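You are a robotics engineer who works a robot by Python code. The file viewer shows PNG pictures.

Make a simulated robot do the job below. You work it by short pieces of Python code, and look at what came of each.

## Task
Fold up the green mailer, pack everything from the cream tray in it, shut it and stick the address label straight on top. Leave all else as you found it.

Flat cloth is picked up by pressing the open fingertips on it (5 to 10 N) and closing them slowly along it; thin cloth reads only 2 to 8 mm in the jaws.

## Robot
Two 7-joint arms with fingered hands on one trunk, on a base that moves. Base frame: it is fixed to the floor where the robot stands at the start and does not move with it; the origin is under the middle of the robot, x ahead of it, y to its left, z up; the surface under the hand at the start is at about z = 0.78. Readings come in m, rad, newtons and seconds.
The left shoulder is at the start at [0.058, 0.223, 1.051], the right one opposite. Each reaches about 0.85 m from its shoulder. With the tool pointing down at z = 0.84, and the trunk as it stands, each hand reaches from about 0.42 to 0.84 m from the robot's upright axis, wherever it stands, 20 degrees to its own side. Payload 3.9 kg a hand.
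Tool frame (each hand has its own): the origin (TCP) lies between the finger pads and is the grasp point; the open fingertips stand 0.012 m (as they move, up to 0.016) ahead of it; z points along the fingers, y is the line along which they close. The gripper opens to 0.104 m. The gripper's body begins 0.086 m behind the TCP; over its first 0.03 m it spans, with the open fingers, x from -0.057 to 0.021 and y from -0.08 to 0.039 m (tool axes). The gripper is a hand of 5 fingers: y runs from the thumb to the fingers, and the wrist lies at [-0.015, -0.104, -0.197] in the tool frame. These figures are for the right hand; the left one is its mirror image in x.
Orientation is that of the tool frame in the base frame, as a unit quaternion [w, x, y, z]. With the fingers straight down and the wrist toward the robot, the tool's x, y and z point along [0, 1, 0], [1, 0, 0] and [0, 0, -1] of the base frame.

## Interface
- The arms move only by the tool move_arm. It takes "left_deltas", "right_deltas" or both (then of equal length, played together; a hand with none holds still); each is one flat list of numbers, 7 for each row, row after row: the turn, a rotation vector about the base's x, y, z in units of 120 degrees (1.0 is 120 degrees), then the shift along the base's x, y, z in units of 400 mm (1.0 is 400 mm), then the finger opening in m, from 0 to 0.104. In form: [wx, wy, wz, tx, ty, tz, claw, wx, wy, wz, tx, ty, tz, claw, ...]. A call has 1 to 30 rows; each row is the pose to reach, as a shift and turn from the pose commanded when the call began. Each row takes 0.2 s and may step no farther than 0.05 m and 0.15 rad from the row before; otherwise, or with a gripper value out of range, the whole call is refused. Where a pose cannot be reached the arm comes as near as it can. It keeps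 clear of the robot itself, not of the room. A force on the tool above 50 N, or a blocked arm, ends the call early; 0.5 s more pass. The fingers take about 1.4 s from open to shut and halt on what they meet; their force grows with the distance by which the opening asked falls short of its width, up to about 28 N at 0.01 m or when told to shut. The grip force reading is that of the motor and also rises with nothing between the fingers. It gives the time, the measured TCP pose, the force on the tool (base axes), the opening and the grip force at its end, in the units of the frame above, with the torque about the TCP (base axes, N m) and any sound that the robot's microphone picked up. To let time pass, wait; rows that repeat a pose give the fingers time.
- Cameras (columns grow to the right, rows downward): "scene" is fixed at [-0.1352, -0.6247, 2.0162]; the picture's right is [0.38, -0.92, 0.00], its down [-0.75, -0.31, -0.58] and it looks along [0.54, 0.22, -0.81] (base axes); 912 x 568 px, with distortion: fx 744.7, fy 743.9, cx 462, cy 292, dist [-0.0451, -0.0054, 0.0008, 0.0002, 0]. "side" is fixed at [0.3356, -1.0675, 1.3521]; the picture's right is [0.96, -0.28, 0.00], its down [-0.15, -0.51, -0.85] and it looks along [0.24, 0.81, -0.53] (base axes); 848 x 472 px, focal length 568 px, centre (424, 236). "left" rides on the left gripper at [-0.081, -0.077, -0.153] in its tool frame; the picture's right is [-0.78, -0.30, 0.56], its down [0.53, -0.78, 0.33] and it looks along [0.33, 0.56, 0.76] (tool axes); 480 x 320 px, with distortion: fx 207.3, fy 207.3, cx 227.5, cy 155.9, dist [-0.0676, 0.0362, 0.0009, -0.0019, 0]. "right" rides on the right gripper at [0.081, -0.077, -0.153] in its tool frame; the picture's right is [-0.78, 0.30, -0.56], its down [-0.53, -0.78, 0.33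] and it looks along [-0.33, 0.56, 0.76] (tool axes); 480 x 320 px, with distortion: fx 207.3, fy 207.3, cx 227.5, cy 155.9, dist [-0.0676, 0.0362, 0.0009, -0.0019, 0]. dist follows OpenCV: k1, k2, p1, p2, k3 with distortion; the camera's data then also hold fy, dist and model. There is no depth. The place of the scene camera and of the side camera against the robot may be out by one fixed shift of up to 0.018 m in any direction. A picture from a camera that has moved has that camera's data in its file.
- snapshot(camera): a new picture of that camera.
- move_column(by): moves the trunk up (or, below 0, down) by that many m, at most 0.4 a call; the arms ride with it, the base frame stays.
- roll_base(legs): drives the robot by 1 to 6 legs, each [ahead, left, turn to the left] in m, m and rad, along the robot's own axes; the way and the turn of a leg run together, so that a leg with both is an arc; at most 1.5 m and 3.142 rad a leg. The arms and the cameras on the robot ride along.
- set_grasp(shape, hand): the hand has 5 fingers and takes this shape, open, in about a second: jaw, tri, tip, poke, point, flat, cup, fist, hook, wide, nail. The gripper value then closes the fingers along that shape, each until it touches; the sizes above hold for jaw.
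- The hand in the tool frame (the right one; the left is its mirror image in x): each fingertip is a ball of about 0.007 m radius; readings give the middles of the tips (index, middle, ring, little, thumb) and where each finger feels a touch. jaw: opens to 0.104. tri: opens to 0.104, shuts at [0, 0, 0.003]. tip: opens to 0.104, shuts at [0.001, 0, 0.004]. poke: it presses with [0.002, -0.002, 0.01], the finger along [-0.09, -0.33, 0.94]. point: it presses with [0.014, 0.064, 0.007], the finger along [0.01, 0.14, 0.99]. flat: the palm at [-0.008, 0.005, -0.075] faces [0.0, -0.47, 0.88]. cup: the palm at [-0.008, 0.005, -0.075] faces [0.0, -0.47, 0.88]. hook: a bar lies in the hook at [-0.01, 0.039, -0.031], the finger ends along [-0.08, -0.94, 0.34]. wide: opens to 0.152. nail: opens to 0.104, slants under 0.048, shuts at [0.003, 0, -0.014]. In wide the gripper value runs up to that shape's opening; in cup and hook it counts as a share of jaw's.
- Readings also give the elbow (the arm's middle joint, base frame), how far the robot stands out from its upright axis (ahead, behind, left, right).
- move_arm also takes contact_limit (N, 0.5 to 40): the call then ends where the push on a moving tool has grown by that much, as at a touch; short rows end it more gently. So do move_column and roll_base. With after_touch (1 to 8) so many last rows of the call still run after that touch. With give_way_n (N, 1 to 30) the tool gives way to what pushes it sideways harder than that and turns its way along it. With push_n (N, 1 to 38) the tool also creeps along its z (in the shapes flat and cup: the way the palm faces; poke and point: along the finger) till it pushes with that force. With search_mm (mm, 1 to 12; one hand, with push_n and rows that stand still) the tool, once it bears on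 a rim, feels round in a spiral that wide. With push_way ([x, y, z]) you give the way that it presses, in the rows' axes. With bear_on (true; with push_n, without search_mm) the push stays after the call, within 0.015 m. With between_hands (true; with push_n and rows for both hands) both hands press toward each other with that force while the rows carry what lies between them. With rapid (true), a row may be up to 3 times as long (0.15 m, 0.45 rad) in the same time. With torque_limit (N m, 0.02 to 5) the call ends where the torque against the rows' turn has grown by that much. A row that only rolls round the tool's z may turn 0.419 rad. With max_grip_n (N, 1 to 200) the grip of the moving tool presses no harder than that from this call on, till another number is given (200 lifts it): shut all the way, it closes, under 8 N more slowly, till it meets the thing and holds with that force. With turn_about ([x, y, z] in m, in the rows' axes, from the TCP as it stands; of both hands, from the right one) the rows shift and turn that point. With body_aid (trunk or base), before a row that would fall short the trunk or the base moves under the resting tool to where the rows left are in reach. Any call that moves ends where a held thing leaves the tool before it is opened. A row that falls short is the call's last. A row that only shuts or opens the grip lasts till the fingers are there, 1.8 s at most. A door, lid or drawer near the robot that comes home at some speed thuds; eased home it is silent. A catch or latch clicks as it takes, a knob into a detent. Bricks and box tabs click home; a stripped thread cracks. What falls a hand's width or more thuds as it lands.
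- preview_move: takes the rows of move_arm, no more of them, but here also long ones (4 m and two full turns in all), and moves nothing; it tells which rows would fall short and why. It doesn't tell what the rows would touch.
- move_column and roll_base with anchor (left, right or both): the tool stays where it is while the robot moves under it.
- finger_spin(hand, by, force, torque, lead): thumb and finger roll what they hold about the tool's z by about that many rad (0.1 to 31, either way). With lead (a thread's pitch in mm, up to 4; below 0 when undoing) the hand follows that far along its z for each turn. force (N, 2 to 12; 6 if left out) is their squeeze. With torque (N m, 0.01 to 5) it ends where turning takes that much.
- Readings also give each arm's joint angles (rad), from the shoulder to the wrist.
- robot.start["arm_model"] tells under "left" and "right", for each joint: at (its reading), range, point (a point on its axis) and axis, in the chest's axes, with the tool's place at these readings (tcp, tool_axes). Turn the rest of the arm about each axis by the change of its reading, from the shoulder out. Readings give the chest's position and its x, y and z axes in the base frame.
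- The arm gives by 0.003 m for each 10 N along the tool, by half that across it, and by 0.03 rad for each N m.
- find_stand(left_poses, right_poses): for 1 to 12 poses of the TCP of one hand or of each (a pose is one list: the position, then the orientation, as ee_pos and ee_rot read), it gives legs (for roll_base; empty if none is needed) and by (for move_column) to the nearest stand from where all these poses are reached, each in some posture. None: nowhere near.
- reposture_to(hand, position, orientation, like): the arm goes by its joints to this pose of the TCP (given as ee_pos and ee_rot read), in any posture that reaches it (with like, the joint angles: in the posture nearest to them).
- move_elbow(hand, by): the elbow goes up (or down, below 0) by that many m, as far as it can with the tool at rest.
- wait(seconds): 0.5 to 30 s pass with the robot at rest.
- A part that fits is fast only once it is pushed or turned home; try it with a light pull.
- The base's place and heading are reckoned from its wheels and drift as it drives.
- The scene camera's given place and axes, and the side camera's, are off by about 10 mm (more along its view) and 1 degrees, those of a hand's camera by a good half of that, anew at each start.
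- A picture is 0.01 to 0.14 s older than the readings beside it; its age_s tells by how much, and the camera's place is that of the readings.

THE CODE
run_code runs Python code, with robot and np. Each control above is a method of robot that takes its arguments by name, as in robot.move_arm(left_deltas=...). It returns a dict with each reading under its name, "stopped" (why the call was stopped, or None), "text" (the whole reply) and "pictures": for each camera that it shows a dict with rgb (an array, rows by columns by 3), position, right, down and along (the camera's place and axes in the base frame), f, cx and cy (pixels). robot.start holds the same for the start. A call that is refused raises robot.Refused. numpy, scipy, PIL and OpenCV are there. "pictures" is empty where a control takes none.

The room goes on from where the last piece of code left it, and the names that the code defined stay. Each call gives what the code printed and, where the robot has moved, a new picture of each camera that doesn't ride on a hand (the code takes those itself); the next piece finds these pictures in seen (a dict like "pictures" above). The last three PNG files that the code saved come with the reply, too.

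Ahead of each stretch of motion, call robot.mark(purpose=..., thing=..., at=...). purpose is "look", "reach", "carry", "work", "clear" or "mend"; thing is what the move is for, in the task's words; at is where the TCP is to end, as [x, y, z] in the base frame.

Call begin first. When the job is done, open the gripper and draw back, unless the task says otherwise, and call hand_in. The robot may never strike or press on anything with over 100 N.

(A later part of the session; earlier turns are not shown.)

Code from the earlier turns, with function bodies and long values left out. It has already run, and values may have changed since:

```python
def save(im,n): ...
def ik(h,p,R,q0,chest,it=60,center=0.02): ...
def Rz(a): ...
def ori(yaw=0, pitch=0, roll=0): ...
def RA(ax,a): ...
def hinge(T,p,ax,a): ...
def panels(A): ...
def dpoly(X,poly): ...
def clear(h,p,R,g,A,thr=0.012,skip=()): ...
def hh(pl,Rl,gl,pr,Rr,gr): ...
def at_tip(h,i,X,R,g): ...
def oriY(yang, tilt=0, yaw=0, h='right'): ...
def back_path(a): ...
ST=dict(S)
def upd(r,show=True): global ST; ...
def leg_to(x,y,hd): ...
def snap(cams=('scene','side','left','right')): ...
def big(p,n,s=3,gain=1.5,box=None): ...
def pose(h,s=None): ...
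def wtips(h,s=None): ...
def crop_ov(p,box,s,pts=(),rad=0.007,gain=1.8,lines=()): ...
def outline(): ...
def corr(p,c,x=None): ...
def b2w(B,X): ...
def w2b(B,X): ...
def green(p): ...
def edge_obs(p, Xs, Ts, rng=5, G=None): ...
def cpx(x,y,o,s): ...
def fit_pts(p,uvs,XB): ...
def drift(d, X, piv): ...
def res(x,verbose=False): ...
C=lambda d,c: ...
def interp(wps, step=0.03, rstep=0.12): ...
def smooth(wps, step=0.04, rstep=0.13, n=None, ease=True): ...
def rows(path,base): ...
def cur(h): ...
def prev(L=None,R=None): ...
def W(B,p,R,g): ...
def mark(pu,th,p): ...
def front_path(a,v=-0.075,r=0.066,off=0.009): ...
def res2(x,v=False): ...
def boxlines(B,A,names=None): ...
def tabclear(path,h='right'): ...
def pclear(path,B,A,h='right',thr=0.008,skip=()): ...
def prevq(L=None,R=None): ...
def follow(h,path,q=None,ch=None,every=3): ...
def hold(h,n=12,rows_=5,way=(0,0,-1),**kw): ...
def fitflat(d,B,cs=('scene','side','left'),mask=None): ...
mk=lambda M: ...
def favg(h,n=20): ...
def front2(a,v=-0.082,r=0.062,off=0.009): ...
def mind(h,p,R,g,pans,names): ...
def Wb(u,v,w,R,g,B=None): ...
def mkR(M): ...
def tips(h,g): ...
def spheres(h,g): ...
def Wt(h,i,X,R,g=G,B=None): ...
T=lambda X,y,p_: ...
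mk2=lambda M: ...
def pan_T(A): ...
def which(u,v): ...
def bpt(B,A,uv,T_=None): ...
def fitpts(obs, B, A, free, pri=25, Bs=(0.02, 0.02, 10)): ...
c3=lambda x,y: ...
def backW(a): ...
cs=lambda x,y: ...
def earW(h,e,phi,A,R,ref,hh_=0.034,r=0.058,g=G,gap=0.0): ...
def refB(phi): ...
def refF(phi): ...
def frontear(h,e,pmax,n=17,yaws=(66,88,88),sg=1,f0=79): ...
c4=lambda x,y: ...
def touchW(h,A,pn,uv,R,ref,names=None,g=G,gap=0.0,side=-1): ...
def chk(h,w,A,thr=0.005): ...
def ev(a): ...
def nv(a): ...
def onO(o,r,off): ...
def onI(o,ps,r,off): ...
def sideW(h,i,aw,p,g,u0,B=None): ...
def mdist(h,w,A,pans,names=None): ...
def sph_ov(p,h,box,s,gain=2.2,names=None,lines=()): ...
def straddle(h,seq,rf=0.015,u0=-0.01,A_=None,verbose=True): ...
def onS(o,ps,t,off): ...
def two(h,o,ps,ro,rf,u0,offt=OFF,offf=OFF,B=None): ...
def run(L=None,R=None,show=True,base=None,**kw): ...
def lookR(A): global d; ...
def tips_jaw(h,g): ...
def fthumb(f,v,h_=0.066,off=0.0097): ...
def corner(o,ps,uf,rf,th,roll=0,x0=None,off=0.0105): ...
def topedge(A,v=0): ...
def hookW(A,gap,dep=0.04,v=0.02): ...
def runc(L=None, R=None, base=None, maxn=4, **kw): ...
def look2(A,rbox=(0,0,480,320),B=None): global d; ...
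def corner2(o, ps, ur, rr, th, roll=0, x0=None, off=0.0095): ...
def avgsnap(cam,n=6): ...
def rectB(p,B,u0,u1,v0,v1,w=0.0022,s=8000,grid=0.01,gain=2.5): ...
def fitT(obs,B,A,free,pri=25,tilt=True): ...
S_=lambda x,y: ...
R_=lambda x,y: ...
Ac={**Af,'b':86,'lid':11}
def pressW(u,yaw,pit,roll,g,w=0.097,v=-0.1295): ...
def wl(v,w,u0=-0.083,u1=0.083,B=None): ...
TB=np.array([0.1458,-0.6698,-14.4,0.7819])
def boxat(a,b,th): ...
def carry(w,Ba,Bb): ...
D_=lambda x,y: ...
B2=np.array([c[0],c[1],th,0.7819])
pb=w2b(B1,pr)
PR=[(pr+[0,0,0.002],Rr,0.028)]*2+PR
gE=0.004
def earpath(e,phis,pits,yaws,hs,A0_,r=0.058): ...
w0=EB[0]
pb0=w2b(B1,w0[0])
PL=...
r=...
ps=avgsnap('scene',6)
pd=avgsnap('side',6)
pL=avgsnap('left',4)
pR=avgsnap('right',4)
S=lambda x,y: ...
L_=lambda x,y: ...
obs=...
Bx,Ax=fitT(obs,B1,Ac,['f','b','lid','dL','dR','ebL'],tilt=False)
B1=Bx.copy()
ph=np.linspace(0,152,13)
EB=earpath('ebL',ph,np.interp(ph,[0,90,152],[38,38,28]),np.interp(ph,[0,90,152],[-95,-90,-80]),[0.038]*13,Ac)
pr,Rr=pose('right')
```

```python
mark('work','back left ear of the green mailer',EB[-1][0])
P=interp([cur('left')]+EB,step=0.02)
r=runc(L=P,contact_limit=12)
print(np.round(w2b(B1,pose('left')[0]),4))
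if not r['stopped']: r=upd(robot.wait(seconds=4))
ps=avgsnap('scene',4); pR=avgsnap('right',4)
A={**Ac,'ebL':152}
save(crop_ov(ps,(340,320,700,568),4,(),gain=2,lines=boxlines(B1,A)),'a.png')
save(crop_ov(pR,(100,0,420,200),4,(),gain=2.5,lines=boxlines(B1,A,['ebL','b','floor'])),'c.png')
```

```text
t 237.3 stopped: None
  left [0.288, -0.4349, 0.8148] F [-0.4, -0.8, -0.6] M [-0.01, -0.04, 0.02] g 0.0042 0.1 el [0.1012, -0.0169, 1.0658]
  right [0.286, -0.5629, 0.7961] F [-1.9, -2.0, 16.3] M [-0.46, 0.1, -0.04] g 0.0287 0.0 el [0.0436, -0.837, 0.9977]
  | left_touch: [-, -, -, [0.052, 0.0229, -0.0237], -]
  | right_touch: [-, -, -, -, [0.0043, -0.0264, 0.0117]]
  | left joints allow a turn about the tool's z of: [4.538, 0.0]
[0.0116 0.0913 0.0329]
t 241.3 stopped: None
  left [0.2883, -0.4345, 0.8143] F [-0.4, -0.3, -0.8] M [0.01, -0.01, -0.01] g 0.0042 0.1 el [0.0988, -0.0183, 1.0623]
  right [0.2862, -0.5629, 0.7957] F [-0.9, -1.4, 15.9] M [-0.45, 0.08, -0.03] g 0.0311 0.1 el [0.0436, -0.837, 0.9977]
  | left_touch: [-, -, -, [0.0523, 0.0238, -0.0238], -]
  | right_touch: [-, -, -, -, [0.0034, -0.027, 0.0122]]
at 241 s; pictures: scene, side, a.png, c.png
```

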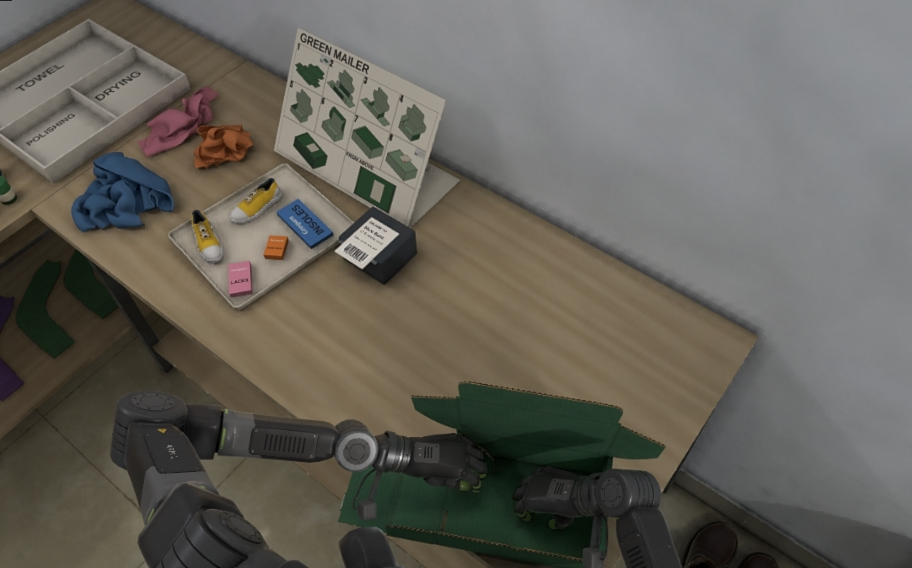

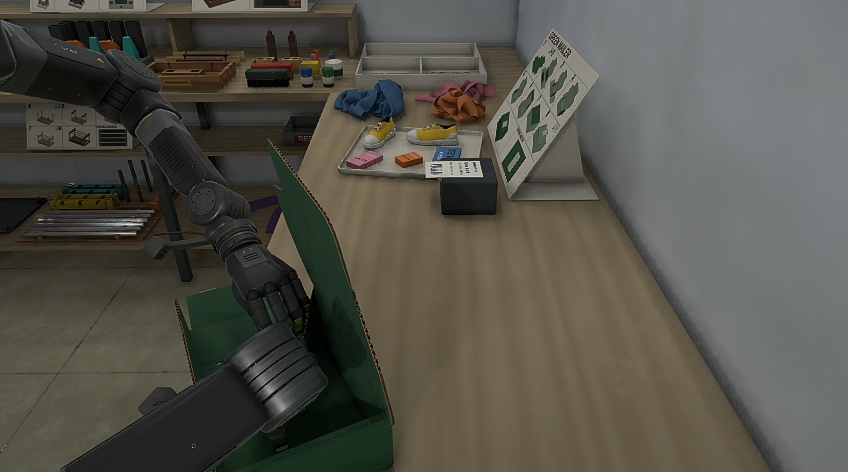

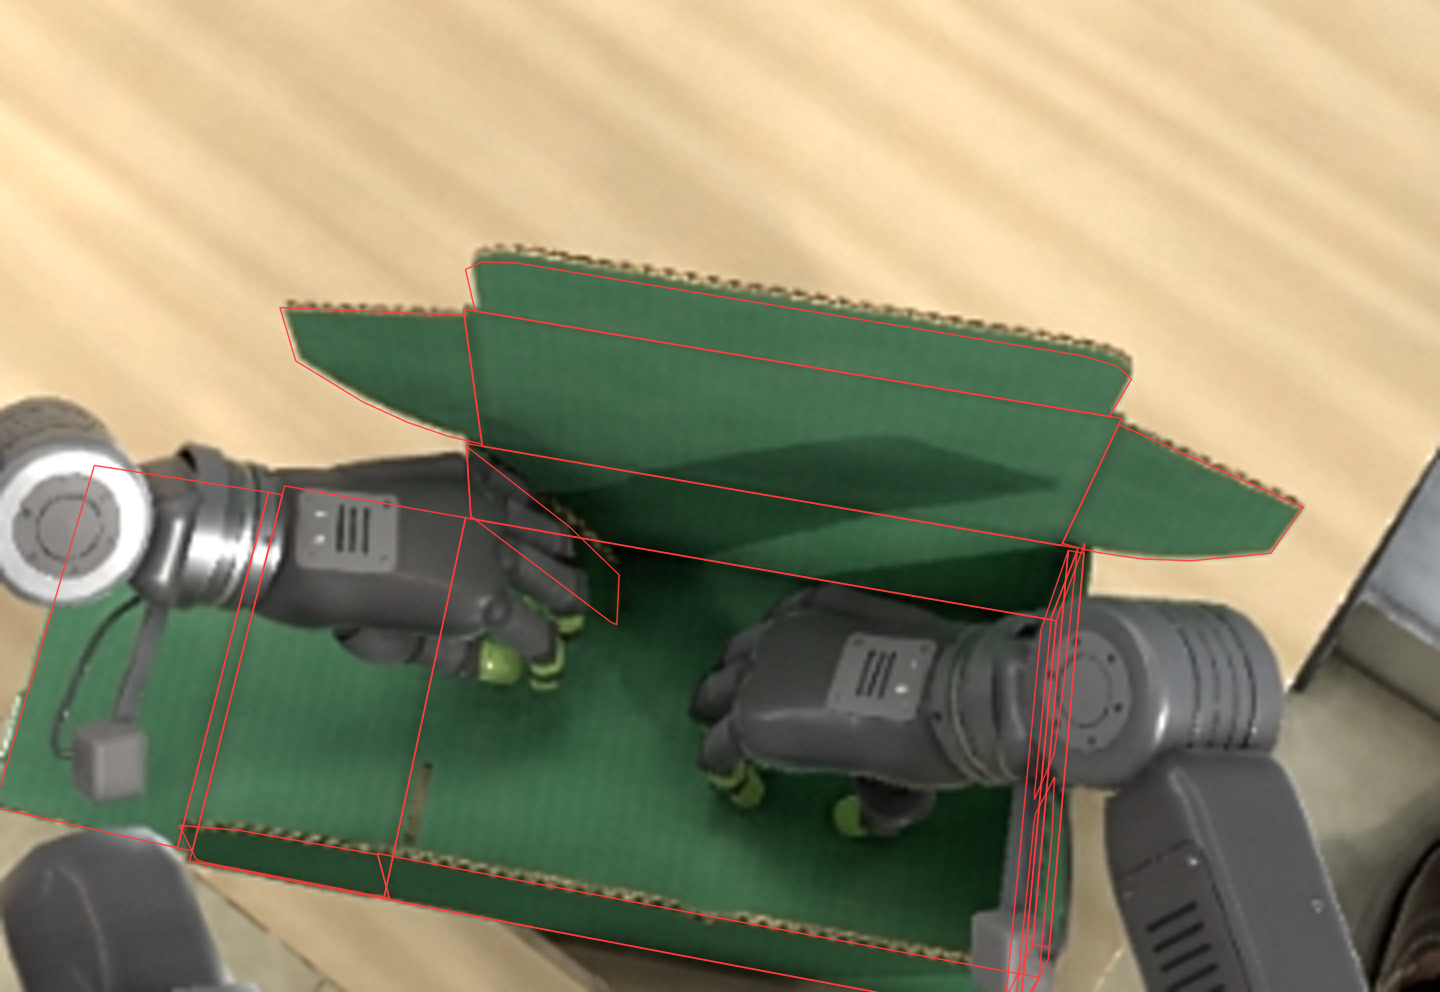

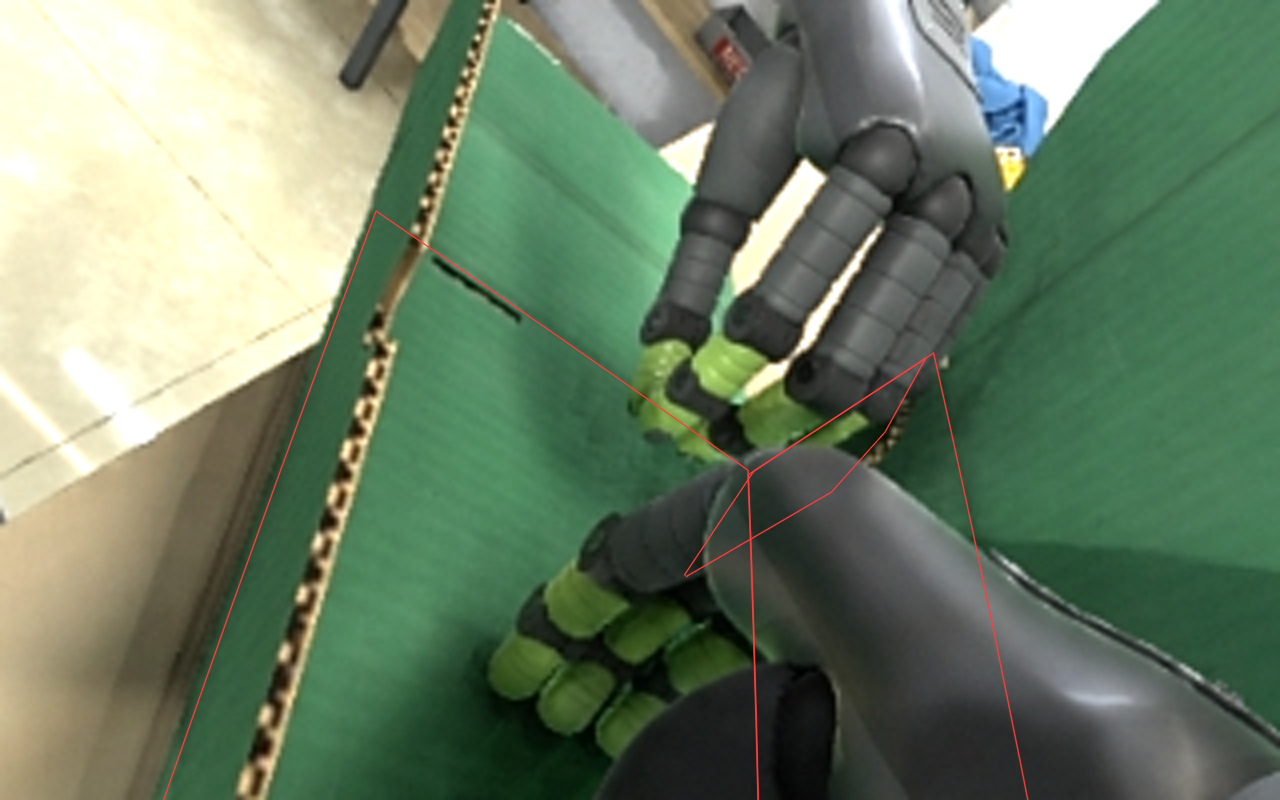

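```python
print(ST['left_joint angles'])
def earpath2(e,phis,Rs,hs,A0_,rs):
    out=[]
    for phi,R,h_,r_ in zip(phis,Rs,hs,rs):
        A={**A0_}; k=e[1]; A[k]=A0_[k]+(6 if phi<70 else 6*max(0,(110-phi)/40))*min(1,phi/10)
        w=earW('left',e,phi,A,R,(refB if k=='b' else refF)(phi),hh_=h_,r=r_,g=gE); out.append(w)
        print(e,round(phi),np.round(w2b(B1,w[0]),3),chk('left',w,{**A,e:phi},0.008)[:4])
    return out
ph=np.linspace(0,150,13); I_=lambda v:np.interp(ph,[0,90,150],v)
EF=earpath2('efL',ph,[ori(y,p,ro) for y,p,ro in zip(I_([-85,-85,-92]),I_([22,22,15]),I_([0,-8,-5]))],I_([0.04,0.044,0.04]),{**Ac,'ebL':95},I_([0.058,0.05,0.052]))
pb0=w2b(B1,EF[0][0])
PT=smooth([cur('left'),Wb(-0.008,0.10,0.065,ori(-82,26),gE),Wb(-0.035,0.135,0.112,ori(-85,22),gE),Wb(-0.135,0.195,0.11,ori(-85,22),gE),Wb(pb0[0]-0.014,pb0[1],pb0[2]+0.004,ori(-85,22),gE)])
for w in PT: print(np.round(w2b(B1,w[0]),3),chk('left',w,{**Ac,'ebL':100},0.008)[:3])
print(prevq(L=PT)); print(prevq(L=PT+EF))
follow('left',PT+EF)
```

```text
[0.391, 1.107, -1.07, 1.936, 1.752, -0.096, -0.897]
efL 0 [-0.149  0.191  0.028] [(0, 'efL', 'li')]
efL 12 [-0.128  0.195  0.035] [(0, 'efL', 'li'), (5, 'efL', 'liT')]
efL 25 [-0.113  0.197  0.039] [(1, 'efL', 'li'), (5, 'efL', 'liT')]
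efL 38 [-0.096  0.195  0.041] [(0, 'efL', 'li'), (3, 'efL', 'ri'), (5, 'efL', 'liT')]
efL 50 [-0.08   0.19   0.042] [(0, 'efL', 'ri'), (1, 'efL', 'li'), (5, 'efL', 'liT')]
efL 62 [-0.065  0.183  0.044] [(0, 'efL', 'ri'), (5, 'efL', 'li'), (6, 'efL', 'mi'), (7, 'efL', 'liT')]
efL 75 [-0.053  0.171  0.045] [(0, 'efL', 'ri'), (1, 'efL', 'mi'), (5, 'efL', 'ix'), (8, 'efL', 'li')]
efL 88 [-0.045  0.159  0.047] [(0, 'efL', 'ix'), (1, 'efL', 'mi'), (4, 'efL', 'ri')]
efL 100 [-0.039  0.149  0.048] [(0, 'efL', 'ix'), (5, 'efL', 'mi')]
efL 112 [-0.035  0.137  0.048] [(-2, 'ebL', 'li'), (0, 'ebL', 'ri'), (0, 'efL', 'ix'), (1, 'ebL', 'liT')]
efL 125 [-0.034  0.123  0.047] [(-1, 'ebL', 'liT'), (0, 'ebL', 'li'), (0, 'efL', 'ix'), (5, 'ebL', 'riT')]
efL 138 [-0.039  0.111  0.046] [(0, 'efL', 'ix'), (7, 'efL', 'ixT')]
efL 150 [-0.047  0.101  0.045] [(0, 'efL', 'ix'), (5, 'efL', 'ixT')]
[-0.002  0.097  0.055] [(0, 'ebL', 'th'), (5, 'ebL', 'thT')]
[-0.016  0.108  0.082] []
[-0.03   0.129  0.11 ] []
[-0.056  0.152  0.112] []
[-0.096  0.177  0.111] []
[-0.129  0.193  0.11 ] []
[-0.146  0.197  0.099] []
[-0.157  0.196  0.067] []
[-0.163  0.191  0.032] []
every row is in reach
every row is in reach
0 [ 0.48  1.18 -1.15  2.04  1.28 -0.11 -0.37] 0.0 0.0 [-0.44  0.35  0.3 ]
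3 [ 0.4   1.46 -1.06  2.34  1.22 -0.16 -0.25] 0.0 0.0 [-0.48  0.37  0.38]
6 [ 0.74  1.63 -1.79  2.51 -1.14 -0.16  1.85] 0.0 0.0 [-0.51  0.38  0.42]
9 [ 0.57  1.43 -1.76  2.31 -1.4  -0.27  2.03] 0.0 0.0 [-0.48  0.37  0.37]
12 [ 0.8   1.47 -1.81  2.22 -2.17 -0.15  2.99] 0.0 0.0 [-0.47  0.37  0.39]
15 [ 1.65  1.26 -2.57  2.12 -2.01 -0.28  3.  ] 0.031 0.14 [-0.4   0.36  0.42]
18 [ 1.71  1.09 -2.57  2.07 -1.88 -0.26  3.  ] 0.036 0.15 [-0.34  0.34  0.43]
21 [ 1.58  1.01 -2.41  2.07 -1.33 -0.06  2.55] 0.0 0.0 [-0.32  0.32  0.41]
at 241 s; pictures: scene, side
```

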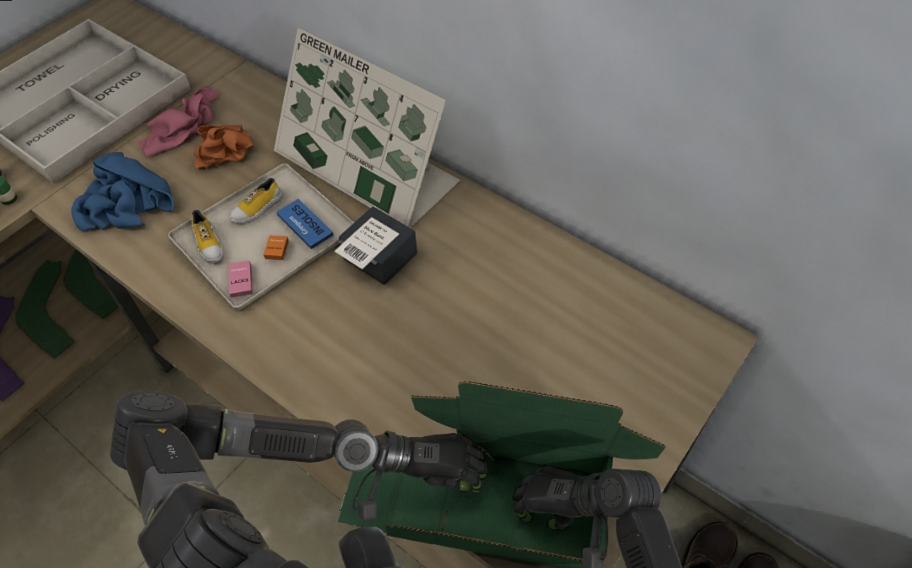

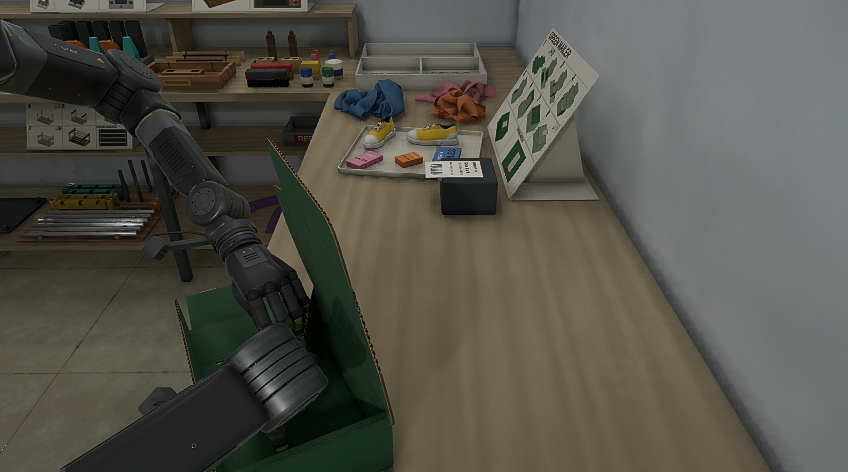

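```python
EF=earpath2('efL',ph,[ori(y,p,ro) for y,p,ro in zip(I_([-90,-90,-92]),I_([36,34,28]),I_([0,-6,-4]))],I_([0.042,0.046,0.042]),{**Ac,'ebL':95},I_([0.058,0.048,0.05]))
pb0=w2b(B1,EF[0][0])
PT=smooth([cur('left'),Wb(-0.010,0.10,0.068,ori(-84,30),gE),Wb(-0.038,0.135,0.108,ori(-88,35),gE),Wb(-0.135,0.195,0.107,ori(-90,36),gE),Wb(pb0[0]-0.014,pb0[1],pb0[2]+0.004,ori(-90,36),gE)])
for w in PT: print(np.round(w2b(B1,w[0]),3),chk('left',w,{**Ac,'ebL':100},0.008)[:3])
pv=prevq(L=PT+EF); print(pv)
if 'every row' in pv:
    mark('reach','front left ear of the green mailer',PT[-1][0])
    r=runc(L=PT,base='cmd'); print(ST['left_joint angles'])
    ps=avgsnap('scene',4); pR=avgsnap('right',4); pd=avgsnap('side',4)
    A={**Ac,'ebL':90}
    save(crop_ov(ps,(340,320,700,568),4,(),gain=2,lines=boxlines(B1,A)),'a.png')
    save(crop_ov(pR,(100,0,420,200),4,(),gain=2.5,lines=boxlines(B1,A,['ebL','b','floor'])),'c.png')
```

```text
efL 0 [-0.147  0.192  0.029] [(0, 'efL', 'li'), (7, 'efL', 'liT')]
efL 12 [-0.125  0.195  0.035] [(0, 'efL', 'li'), (3, 'efL', 'liT')]
efL 25 [-0.109  0.196  0.039] [(1, 'efL', 'li'), (2, 'efL', 'liT')]
efL 38 [-0.093  0.193  0.04 ] [(0, 'efL', 'li'), (2, 'efL', 'liT'), (7, 'efL', 'ri')]
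efL 50 [-0.077  0.187  0.042] [(0, 'efL', 'li'), (1, 'efL', 'liT'), (3, 'efL', 'ri'), (7, 'efL', 'riT')]
efL 62 [-0.063  0.177  0.043] [(0, 'efL', 'ri'), (1, 'efL', 'li'), (1, 'efL', 'liT'), (4, 'efL', 'riT')]
efL 75 [-0.052  0.166  0.045] [(0, 'efL', 'ri'), (4, 'efL', 'liT'), (4, 'efL', 'mi'), (4, 'efL', 'riT')]
efL 88 [-0.046  0.152  0.047] [(0, 'efL', 'mi'), (0, 'efL', 'ri'), (1, 'efL', 'ix'), (2, 'efL', 'miT')]
efL 100 [-0.042  0.142  0.047] [(0, 'efL', 'ix'), (2, 'efL', 'ixT'), (3, 'efL', 'mi'), (5, 'efL', 'miT')]
efL 112 [-0.04   0.131  0.048] [(-4, 'ebL', 'liT'), (-3, 'ebL', 'li'), (0, 'efL', 'ix'), (2, 'efL', 'ixT')]
efL 125 [-0.039  0.119  0.046] [(0, 'ebL', 'li'), (0, 'ebL', 'liT'), (0, 'efL', 'ix'), (2, 'efL', 'ixT')]
efL 138 [-0.044  0.109  0.045] [(0, 'efL', 'ix'), (2, 'efL', 'ixT')]
efL 150 [-0.051  0.101  0.044] [(0, 'efL', 'ix'), (1, 'efL', 'ixT')]
[-0.003  0.097  0.058] [(1, 'ebL', 'th'), (6, 'ebL', 'thT')]
[-0.02   0.11   0.087] []
[-0.039  0.136  0.108] []
[-0.077  0.164  0.108] []
[-0.118  0.188  0.107] []
[-0.141  0.196  0.103] []
[-0.155  0.197  0.071] []
[-0.161  0.192  0.033] []
every row is in reach
t 243.5 stopped: None
  left [0.103, -0.3728, 0.8143] F [0.6, 0.3, -0.1] M [0.02, 0.02, 0.01] g 0.0042 0.0 el [-0.1134, 0.0086, 1.0594]
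  right [0.2852, -0.5611, 0.7964] F [-0.6, -1.8, 16.1] M [-0.43, 0.06, -0.02] g 0.0308 0.1 el [0.0429, -0.8353, 0.9977]
  | right_touch: [-, -, -, -, [0.0038, -0.0274, 0.0116]]
  | left joints allow a turn about the tool's z of: [2.967, -1.745]
[-0.831, 0.887, -0.065, 2.145, 2.269, -0.538, -1.936]
at 243 s; pictures: scene, side, a.png, c.png
```

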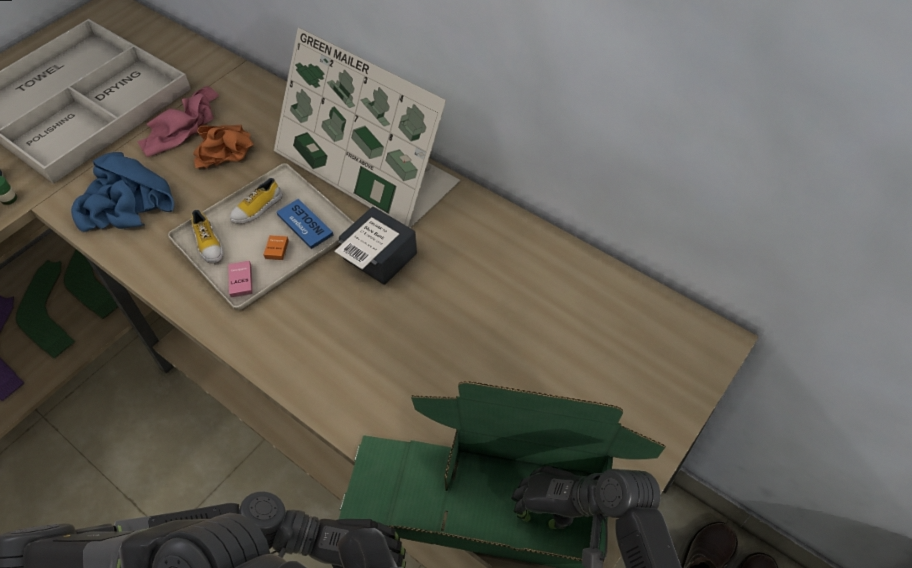

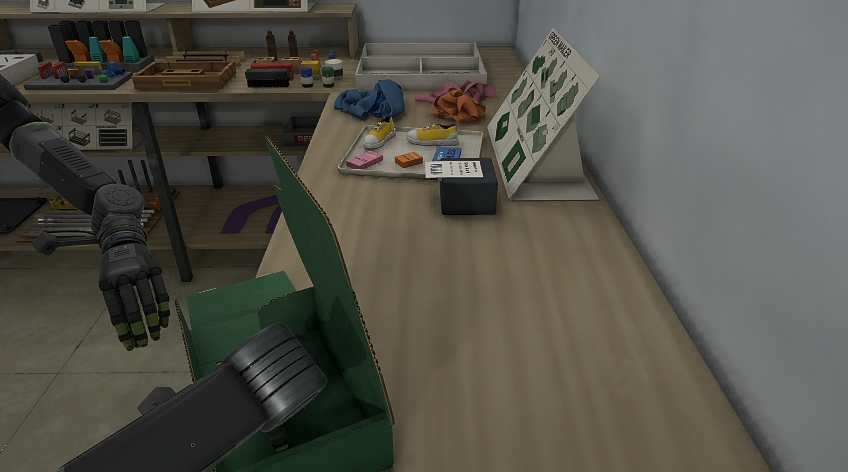

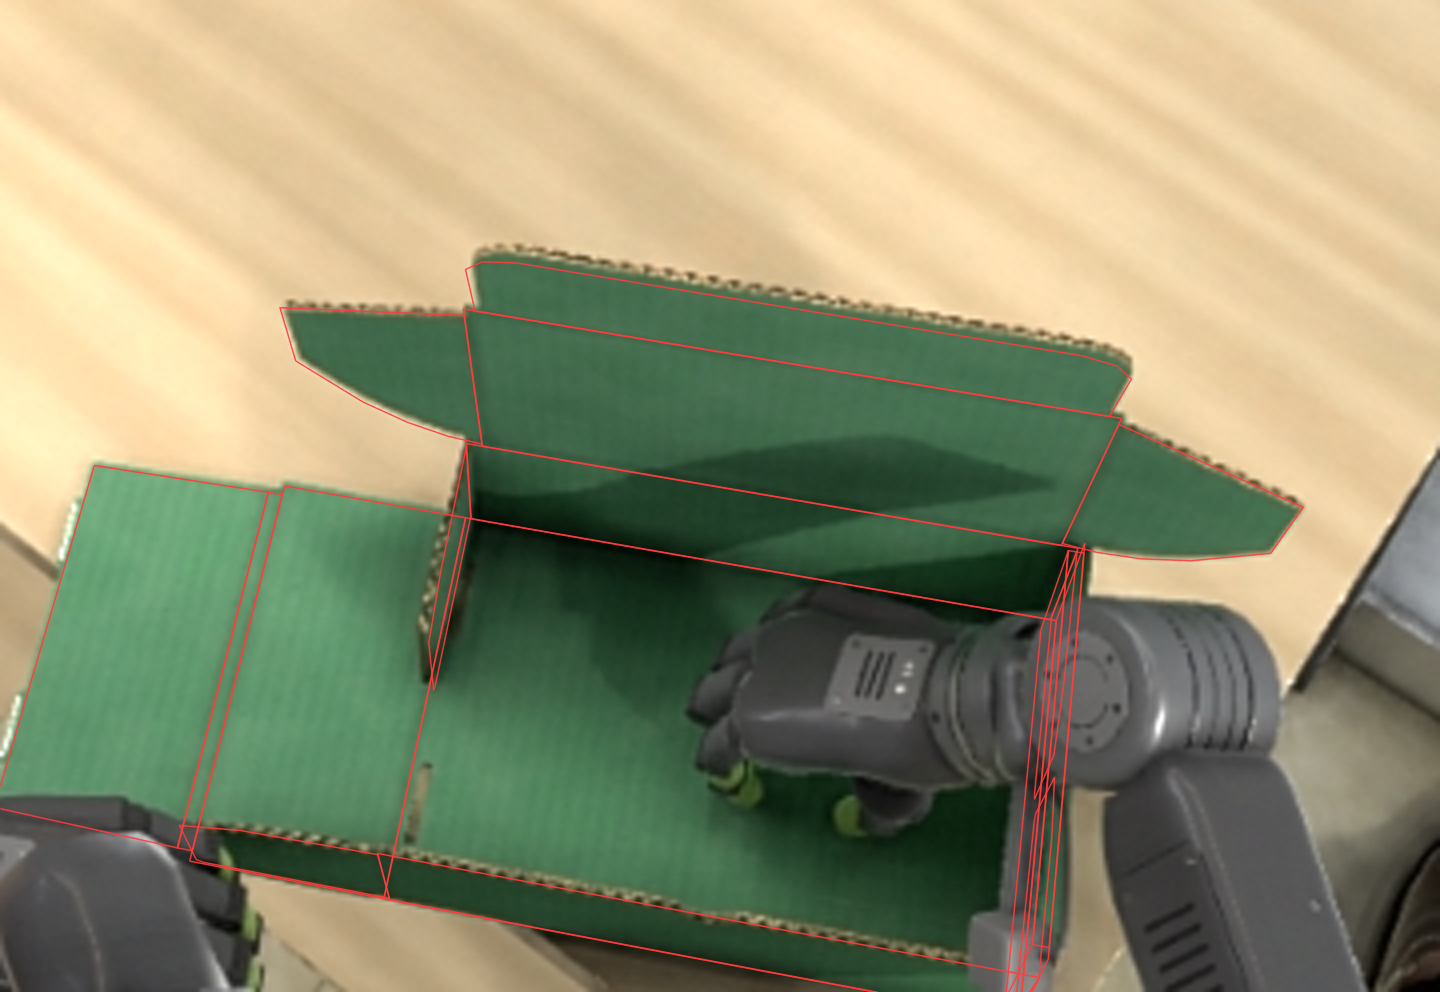

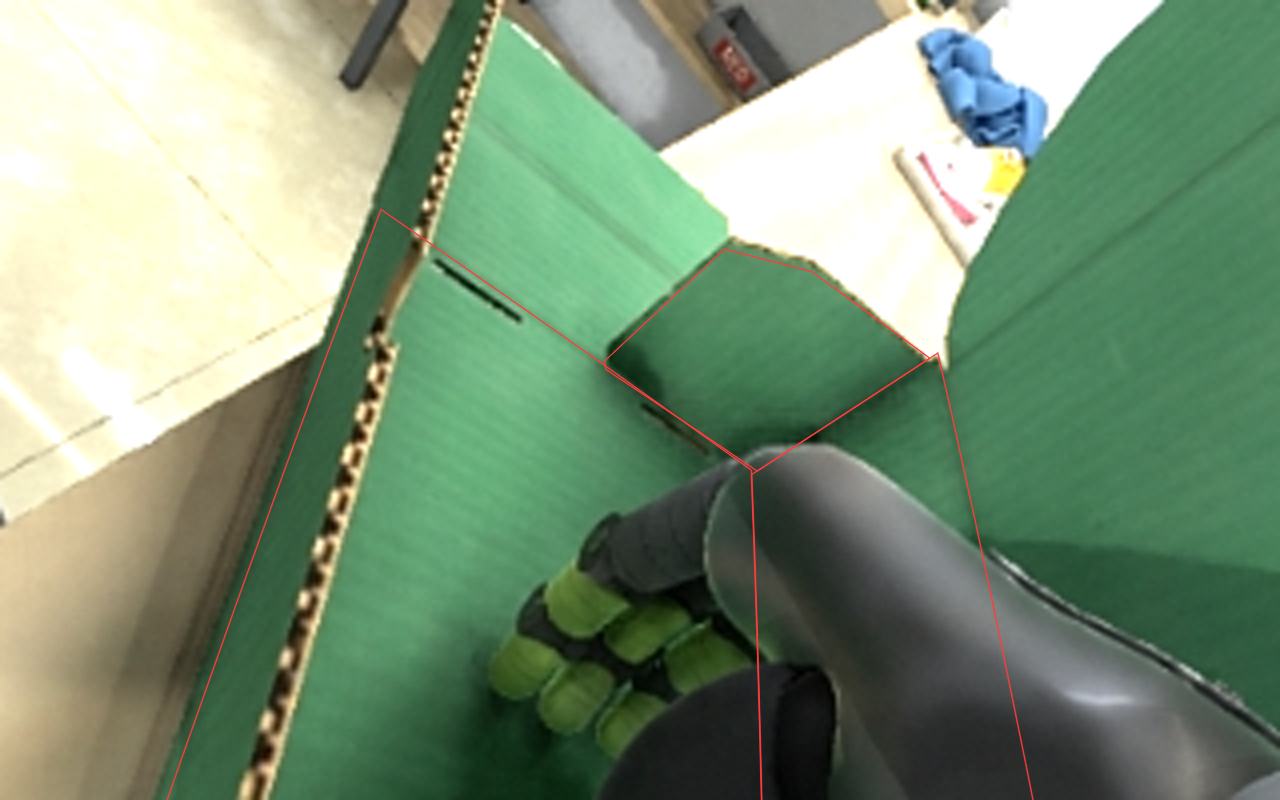

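```python
wx=earW('left','efL',155,{**Ac},ori(-92,28,-4),refF(155),hh_=0.042,r=0.05,g=gE)
mark('work','front left ear of the green mailer',wx[0])
P=interp([cur('left')]+EF+[wx],step=0.02)
r=runc(L=P,base='cmd',contact_limit=12)
print(np.round(w2b(B1,pose('left')[0]),4))
if not r['stopped']: r=upd(robot.wait(seconds=4))
ps=avgsnap('scene',4); pR=avgsnap('right',4); pd=avgsnap('side',4)
A={**Ac,'ebL':88,'efL':155}
save(crop_ov(ps,(340,400,620,568),5,(),gain=2,lines=boxlines(B1,A,['efL','ebL','f','floor'])),'a.png')
save(crop_ov(pR,(100,0,420,200),4,(),gain=2.5,lines=boxlines(B1,A,['efL','ebL','f','floor'])),'c.png')
```

```text
t 252.5 stopped: None
  left [0.2227, -0.4455, 0.8243] F [0.5, 0.9, -0.2] M [0.01, 0.0, -0.01] g 0.0043 0.1 el [0.0591, -0.0154, 1.0366]
  right [0.2852, -0.5635, 0.7967] F [-1.3, -1.7, 16.8] M [-0.49, 0.09, -0.03] g 0.0299 0.1 el [0.0436, -0.8376, 0.9985]
  | left_touch: [[-0.0143, 0.0215, -0.0065], -, -, -, -]
  | right_touch: [-, -, -, -, [0.004, -0.0255, 0.0127]]
  | left joints allow a turn about the tool's z of: [4.363, -0.175]
[-0.0545  0.094   0.0424]
t 256.5 stopped: None
  left [0.2228, -0.4455, 0.8243] F [0.3, 0.4, -0.1] M [0.02, 0.02, -0.02] g 0.0037 0.1 el [0.0591, -0.0154, 1.0366]
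  right [0.285, -0.5635, 0.7963] F [-1.5, -2.4, 15.7] M [-0.45, 0.08, -0.03] g 0.0313 0.0 el [0.0436, -0.8376, 0.9985]
  | left_touch: [[-0.0138, 0.0197, -0.0074], -, -, -, -]
  | right_touch: [-, -, -, -, [0.0033, -0.0258, 0.0121]]
at 257 s; pictures: scene, side, a.png, c.png
```

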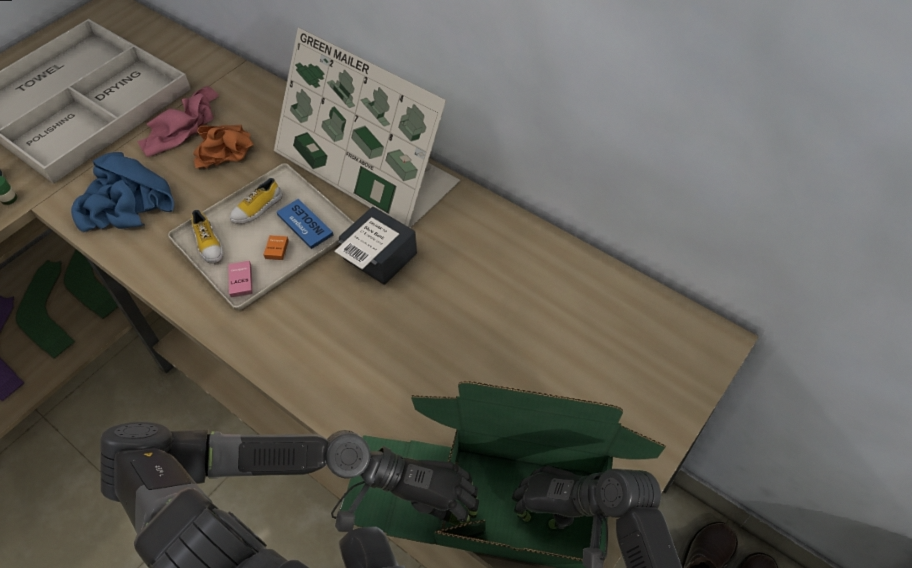

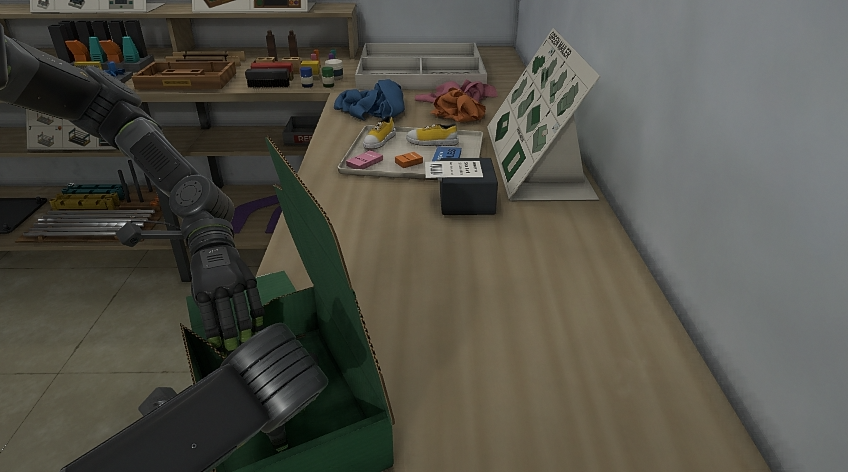

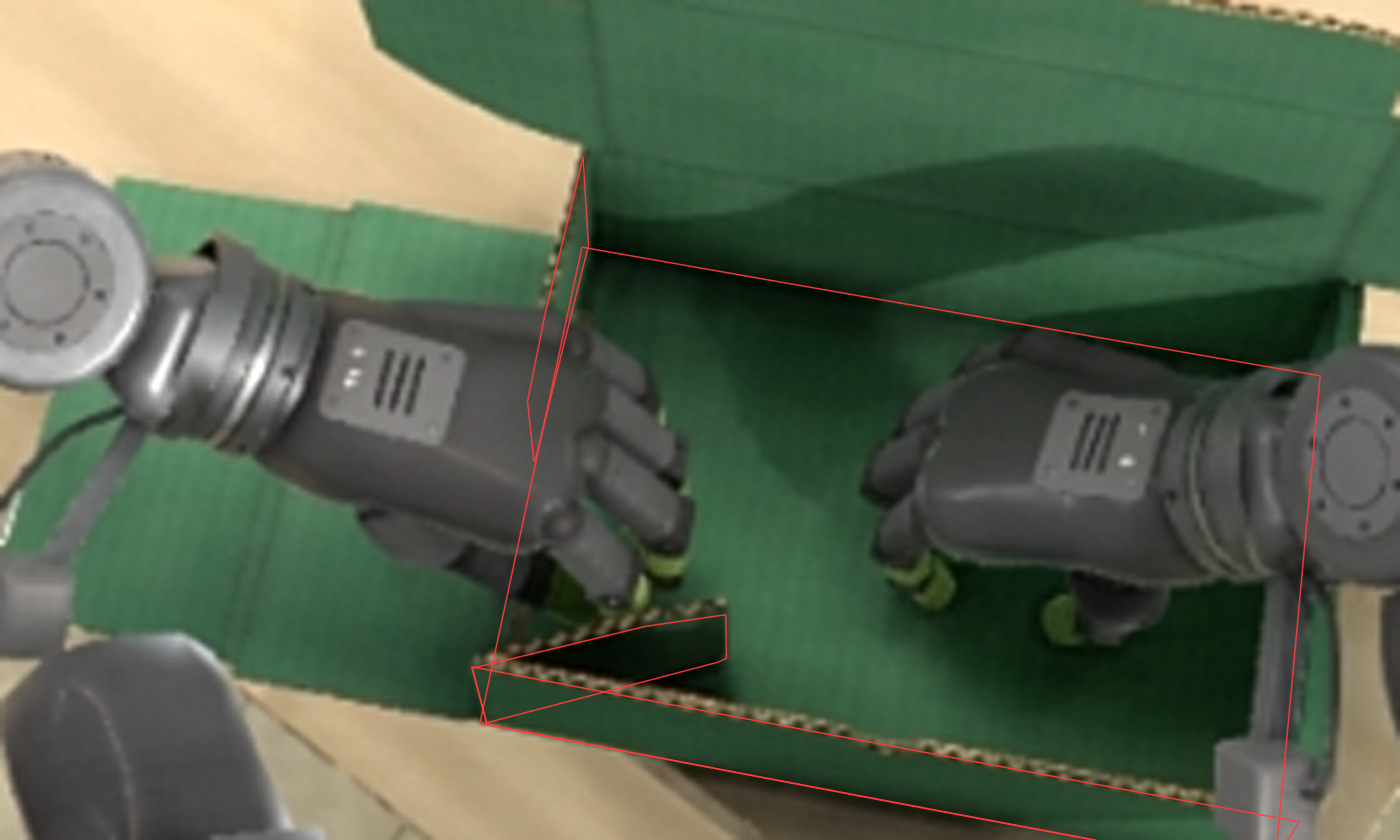

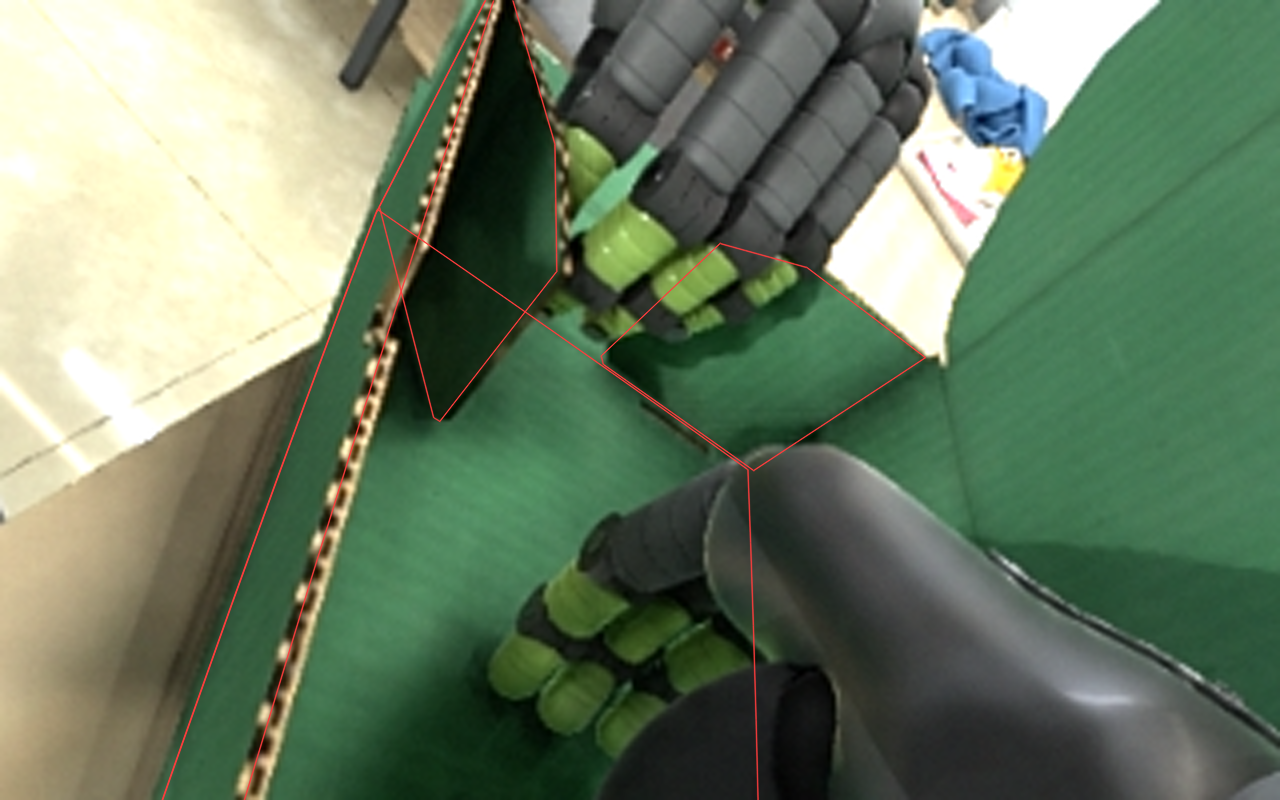

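```python
c0=cur('left'); pb=w2b(B1,c0[0]); Rb=Rz(-B1[2])@c0[1]
An={**Ac,'b':86,'lid':0,'ebL':88,'efL':88}
Rn=ori(-90,28)
for un in np.arange(0.02,0.06,0.002):
    wn=Wb(un,0.07,0.088,Rn,gE)
    if mdist('left',wn,An,['lid','b'])<0: break
print(un,chk('left',wn,An,0.01))
P1=interp([c0,Wb(pb[0]-0.006,pb[1]-0.004,pb[2],Rb,gE)],step=0.003)
P1+= [P1[-1]]*3
P2=smooth([P1[-1],Wb(-0.045,0.08,0.078,Rn,gE),Wb(-0.01,0.072,0.092,Rn,gE),wn],step=0.018)
P3=smooth([wn,Wb(0.0,0.10,0.118,ori(-90,32),gE),Wb(-0.04,0.21,0.125,ori(-90,42),0.02),Wb(-0.055,0.30,0.10,ori(-90,48),0.05)])
pr,Rr=pose('right')
for w in P1+P2+P3: print(np.round(w2b(B1,w[0]),3),chk('left',w,{**An,'b':90,'lid':6},0.004)[:3],hh(w[0],w[1],w[2],pr,Rr,0.03)[0])
print(prevq(L=P1+P2+P3))
```

```text
0.037999999999999985 [(0, 'lid', 'palm'), (2, 'lid', 'li'), (3, 'dL', 'palm'), (6, 'lid', 'liT'), (8, 'dL', 'wrist')]
[-0.056  0.093  0.042] [(-11, 'efL', 'th')] 60
[-0.058  0.091  0.042] [(-10, 'efL', 'th')] 59
[-0.06   0.09   0.042] [(-11, 'efL', 'th')] 58
[-0.06   0.09   0.042] [(-11, 'efL', 'th')] 58
[-0.06   0.09   0.042] [(-11, 'efL', 'th')] 58
[-0.06   0.09   0.042] [(-11, 'efL', 'th')] 58
[-0.058  0.086  0.056] [(-9, 'efL', 'th')] 58
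[-0.052  0.082  0.07 ] [(-1, 'efL', 'th')] 57
[-0.042  0.079  0.081] [] 56
[-0.025  0.075  0.089] [] 54
[-0.007  0.071  0.092] [] 51
[0.01  0.07  0.092] [] 50
[0.025 0.07  0.09 ] [(-8, 'lid', 'palm'), (-6, 'lid', 'li'), (-5, 'dL', 'palm')] 52
[0.038 0.07  0.088] [(-16, 'dL', 'palm'), (-15, 'dL', 'wrist'), (-13, 'lid', 'palm')] 57
[0.016 0.085 0.108] [(0, 'lid', 'palm'), (1, 'dL', 'palm'), (2, 'lid', 'li')] 68
[-0.006  0.108  0.119] [] 92
[-0.023  0.147  0.123] [] 128
[-0.036  0.193  0.125] [] 172
[-0.045  0.234  0.123] [] 210
[-0.052  0.27   0.112] [] 241
[-0.055  0.3    0.1  ] [] 266
every row is in reach
at 257 s; pictures: scene, side
```

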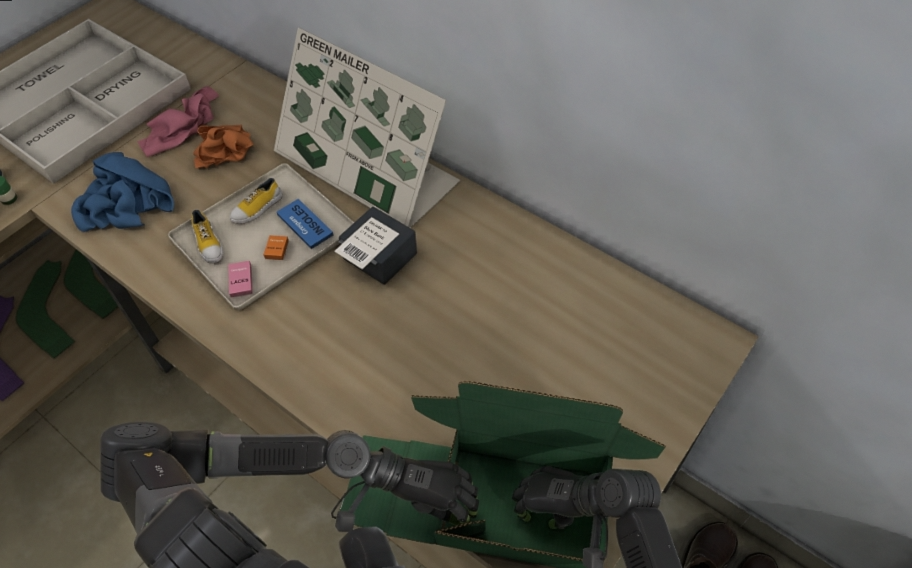

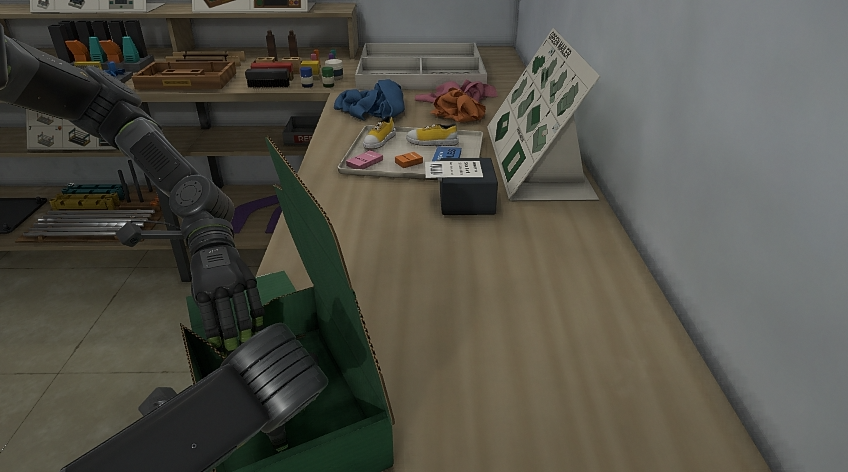

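```python
Rn=ori(-79,26)
for un in np.arange(0.02,0.07,0.002):
    wn=Wb(un,0.07,0.086,Rn,gE)
    if mdist('left',wn,An,['lid','b'])<0: break
print(un,chk('left',wn,An,0.02))
P2=smooth([P1[-1],Wb(-0.045,0.08,0.078,ori(-90,28),gE),Wb(-0.008,0.072,0.091,ori(-84,27),gE),wn],step=0.018)
P3=smooth([wn,Wb(0.004,0.10,0.118,ori(-83,32),gE),Wb(-0.04,0.21,0.125,ori(-90,42),0.02),Wb(-0.055,0.30,0.10,ori(-90,48),0.05)])
pv=prevq(L=P1+P2+P3); print(pv)
if 'every row' in pv:
    mark('work','lid of the green mailer',wn[0])
    r=runc(L=P1+P2+[wn],base='cmd')
    if not r['stopped']:
        mark('clear','green mailer',P3[-1][0]); r=runc(L=P3,base='cmd')
    ps=avgsnap('scene',4); pR=avgsnap('right',4); pd=avgsnap('side',4); pL=avgsnap('left',4)
    A={**An,'lid':4}
    save(crop_ov(ps,(340,320,700,568),4,(),gain=2,lines=boxlines(B1,A)),'a.png')
    save(crop_ov(pd,(100,130,450,472),3,(),gain=2,lines=boxlines(B1,A)),'b.png')
    save(np.vstack([crop_ov(pL,(0,0,480,320),2.5,(),gain=2,lines=boxlines(B1,A)),crop_ov(pR,(0,0,480,320),2.5,(),gain=2.5,lines=boxlines(B1,A,['efL','ebL','b','floor']))]),'c.png')
```

```text
0.04199999999999998 [(-1, 'lid', 'li'), (0, 'lid', 'palm'), (2, 'lid', 'liT'), (7, 'dL', 'palm'), (12, 'b', 'liT')]
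every row is in reach
t 259.8 stopped: None
  left [0.3228, -0.4521, 0.8681] F [-1.9, -1.1, 1.0] M [0.06, -0.13, -0.05] g 0.0048 0.1 el [0.0982, -0.0325, 1.0395]
  right [0.2848, -0.5636, 0.7963] F [-1.4, -1.4, 16.9] M [-0.41, 0.09, -0.03] g 0.0316 0.0 el [0.0436, -0.8376, 0.9985]
  | left_touch: [-, -, -, [0.0564, 0.0251, -0.0438], -]
  | right_touch: [-, -, -, -, [0.0036, -0.0261, 0.0123]]
  | left joints allow a turn about the tool's z of: [0.0, 0.0]
t 261.9 stopped: None
  left [0.1812, -0.2462, 0.8823] F [1.3, -0.3, 0.0] M [-0.02, 0.02, 0.0] g 0.0493 0.1 el [-0.1378, -0.0164, 1.032]
  right [0.2847, -0.5632, 0.7965] F [-0.9, -1.6, 16.1] M [-0.43, 0.09, -0.01] g 0.031 0.1 el [0.0436, -0.8376, 0.9985]
  | right_touch: [-, -, -, -, [0.0034, -0.0264, 0.0118]]
  | left joints allow a turn about the tool's z of: [1.92, -1.047]
at 262 s; pictures: scene, side, a.png, b.png, c.png
```

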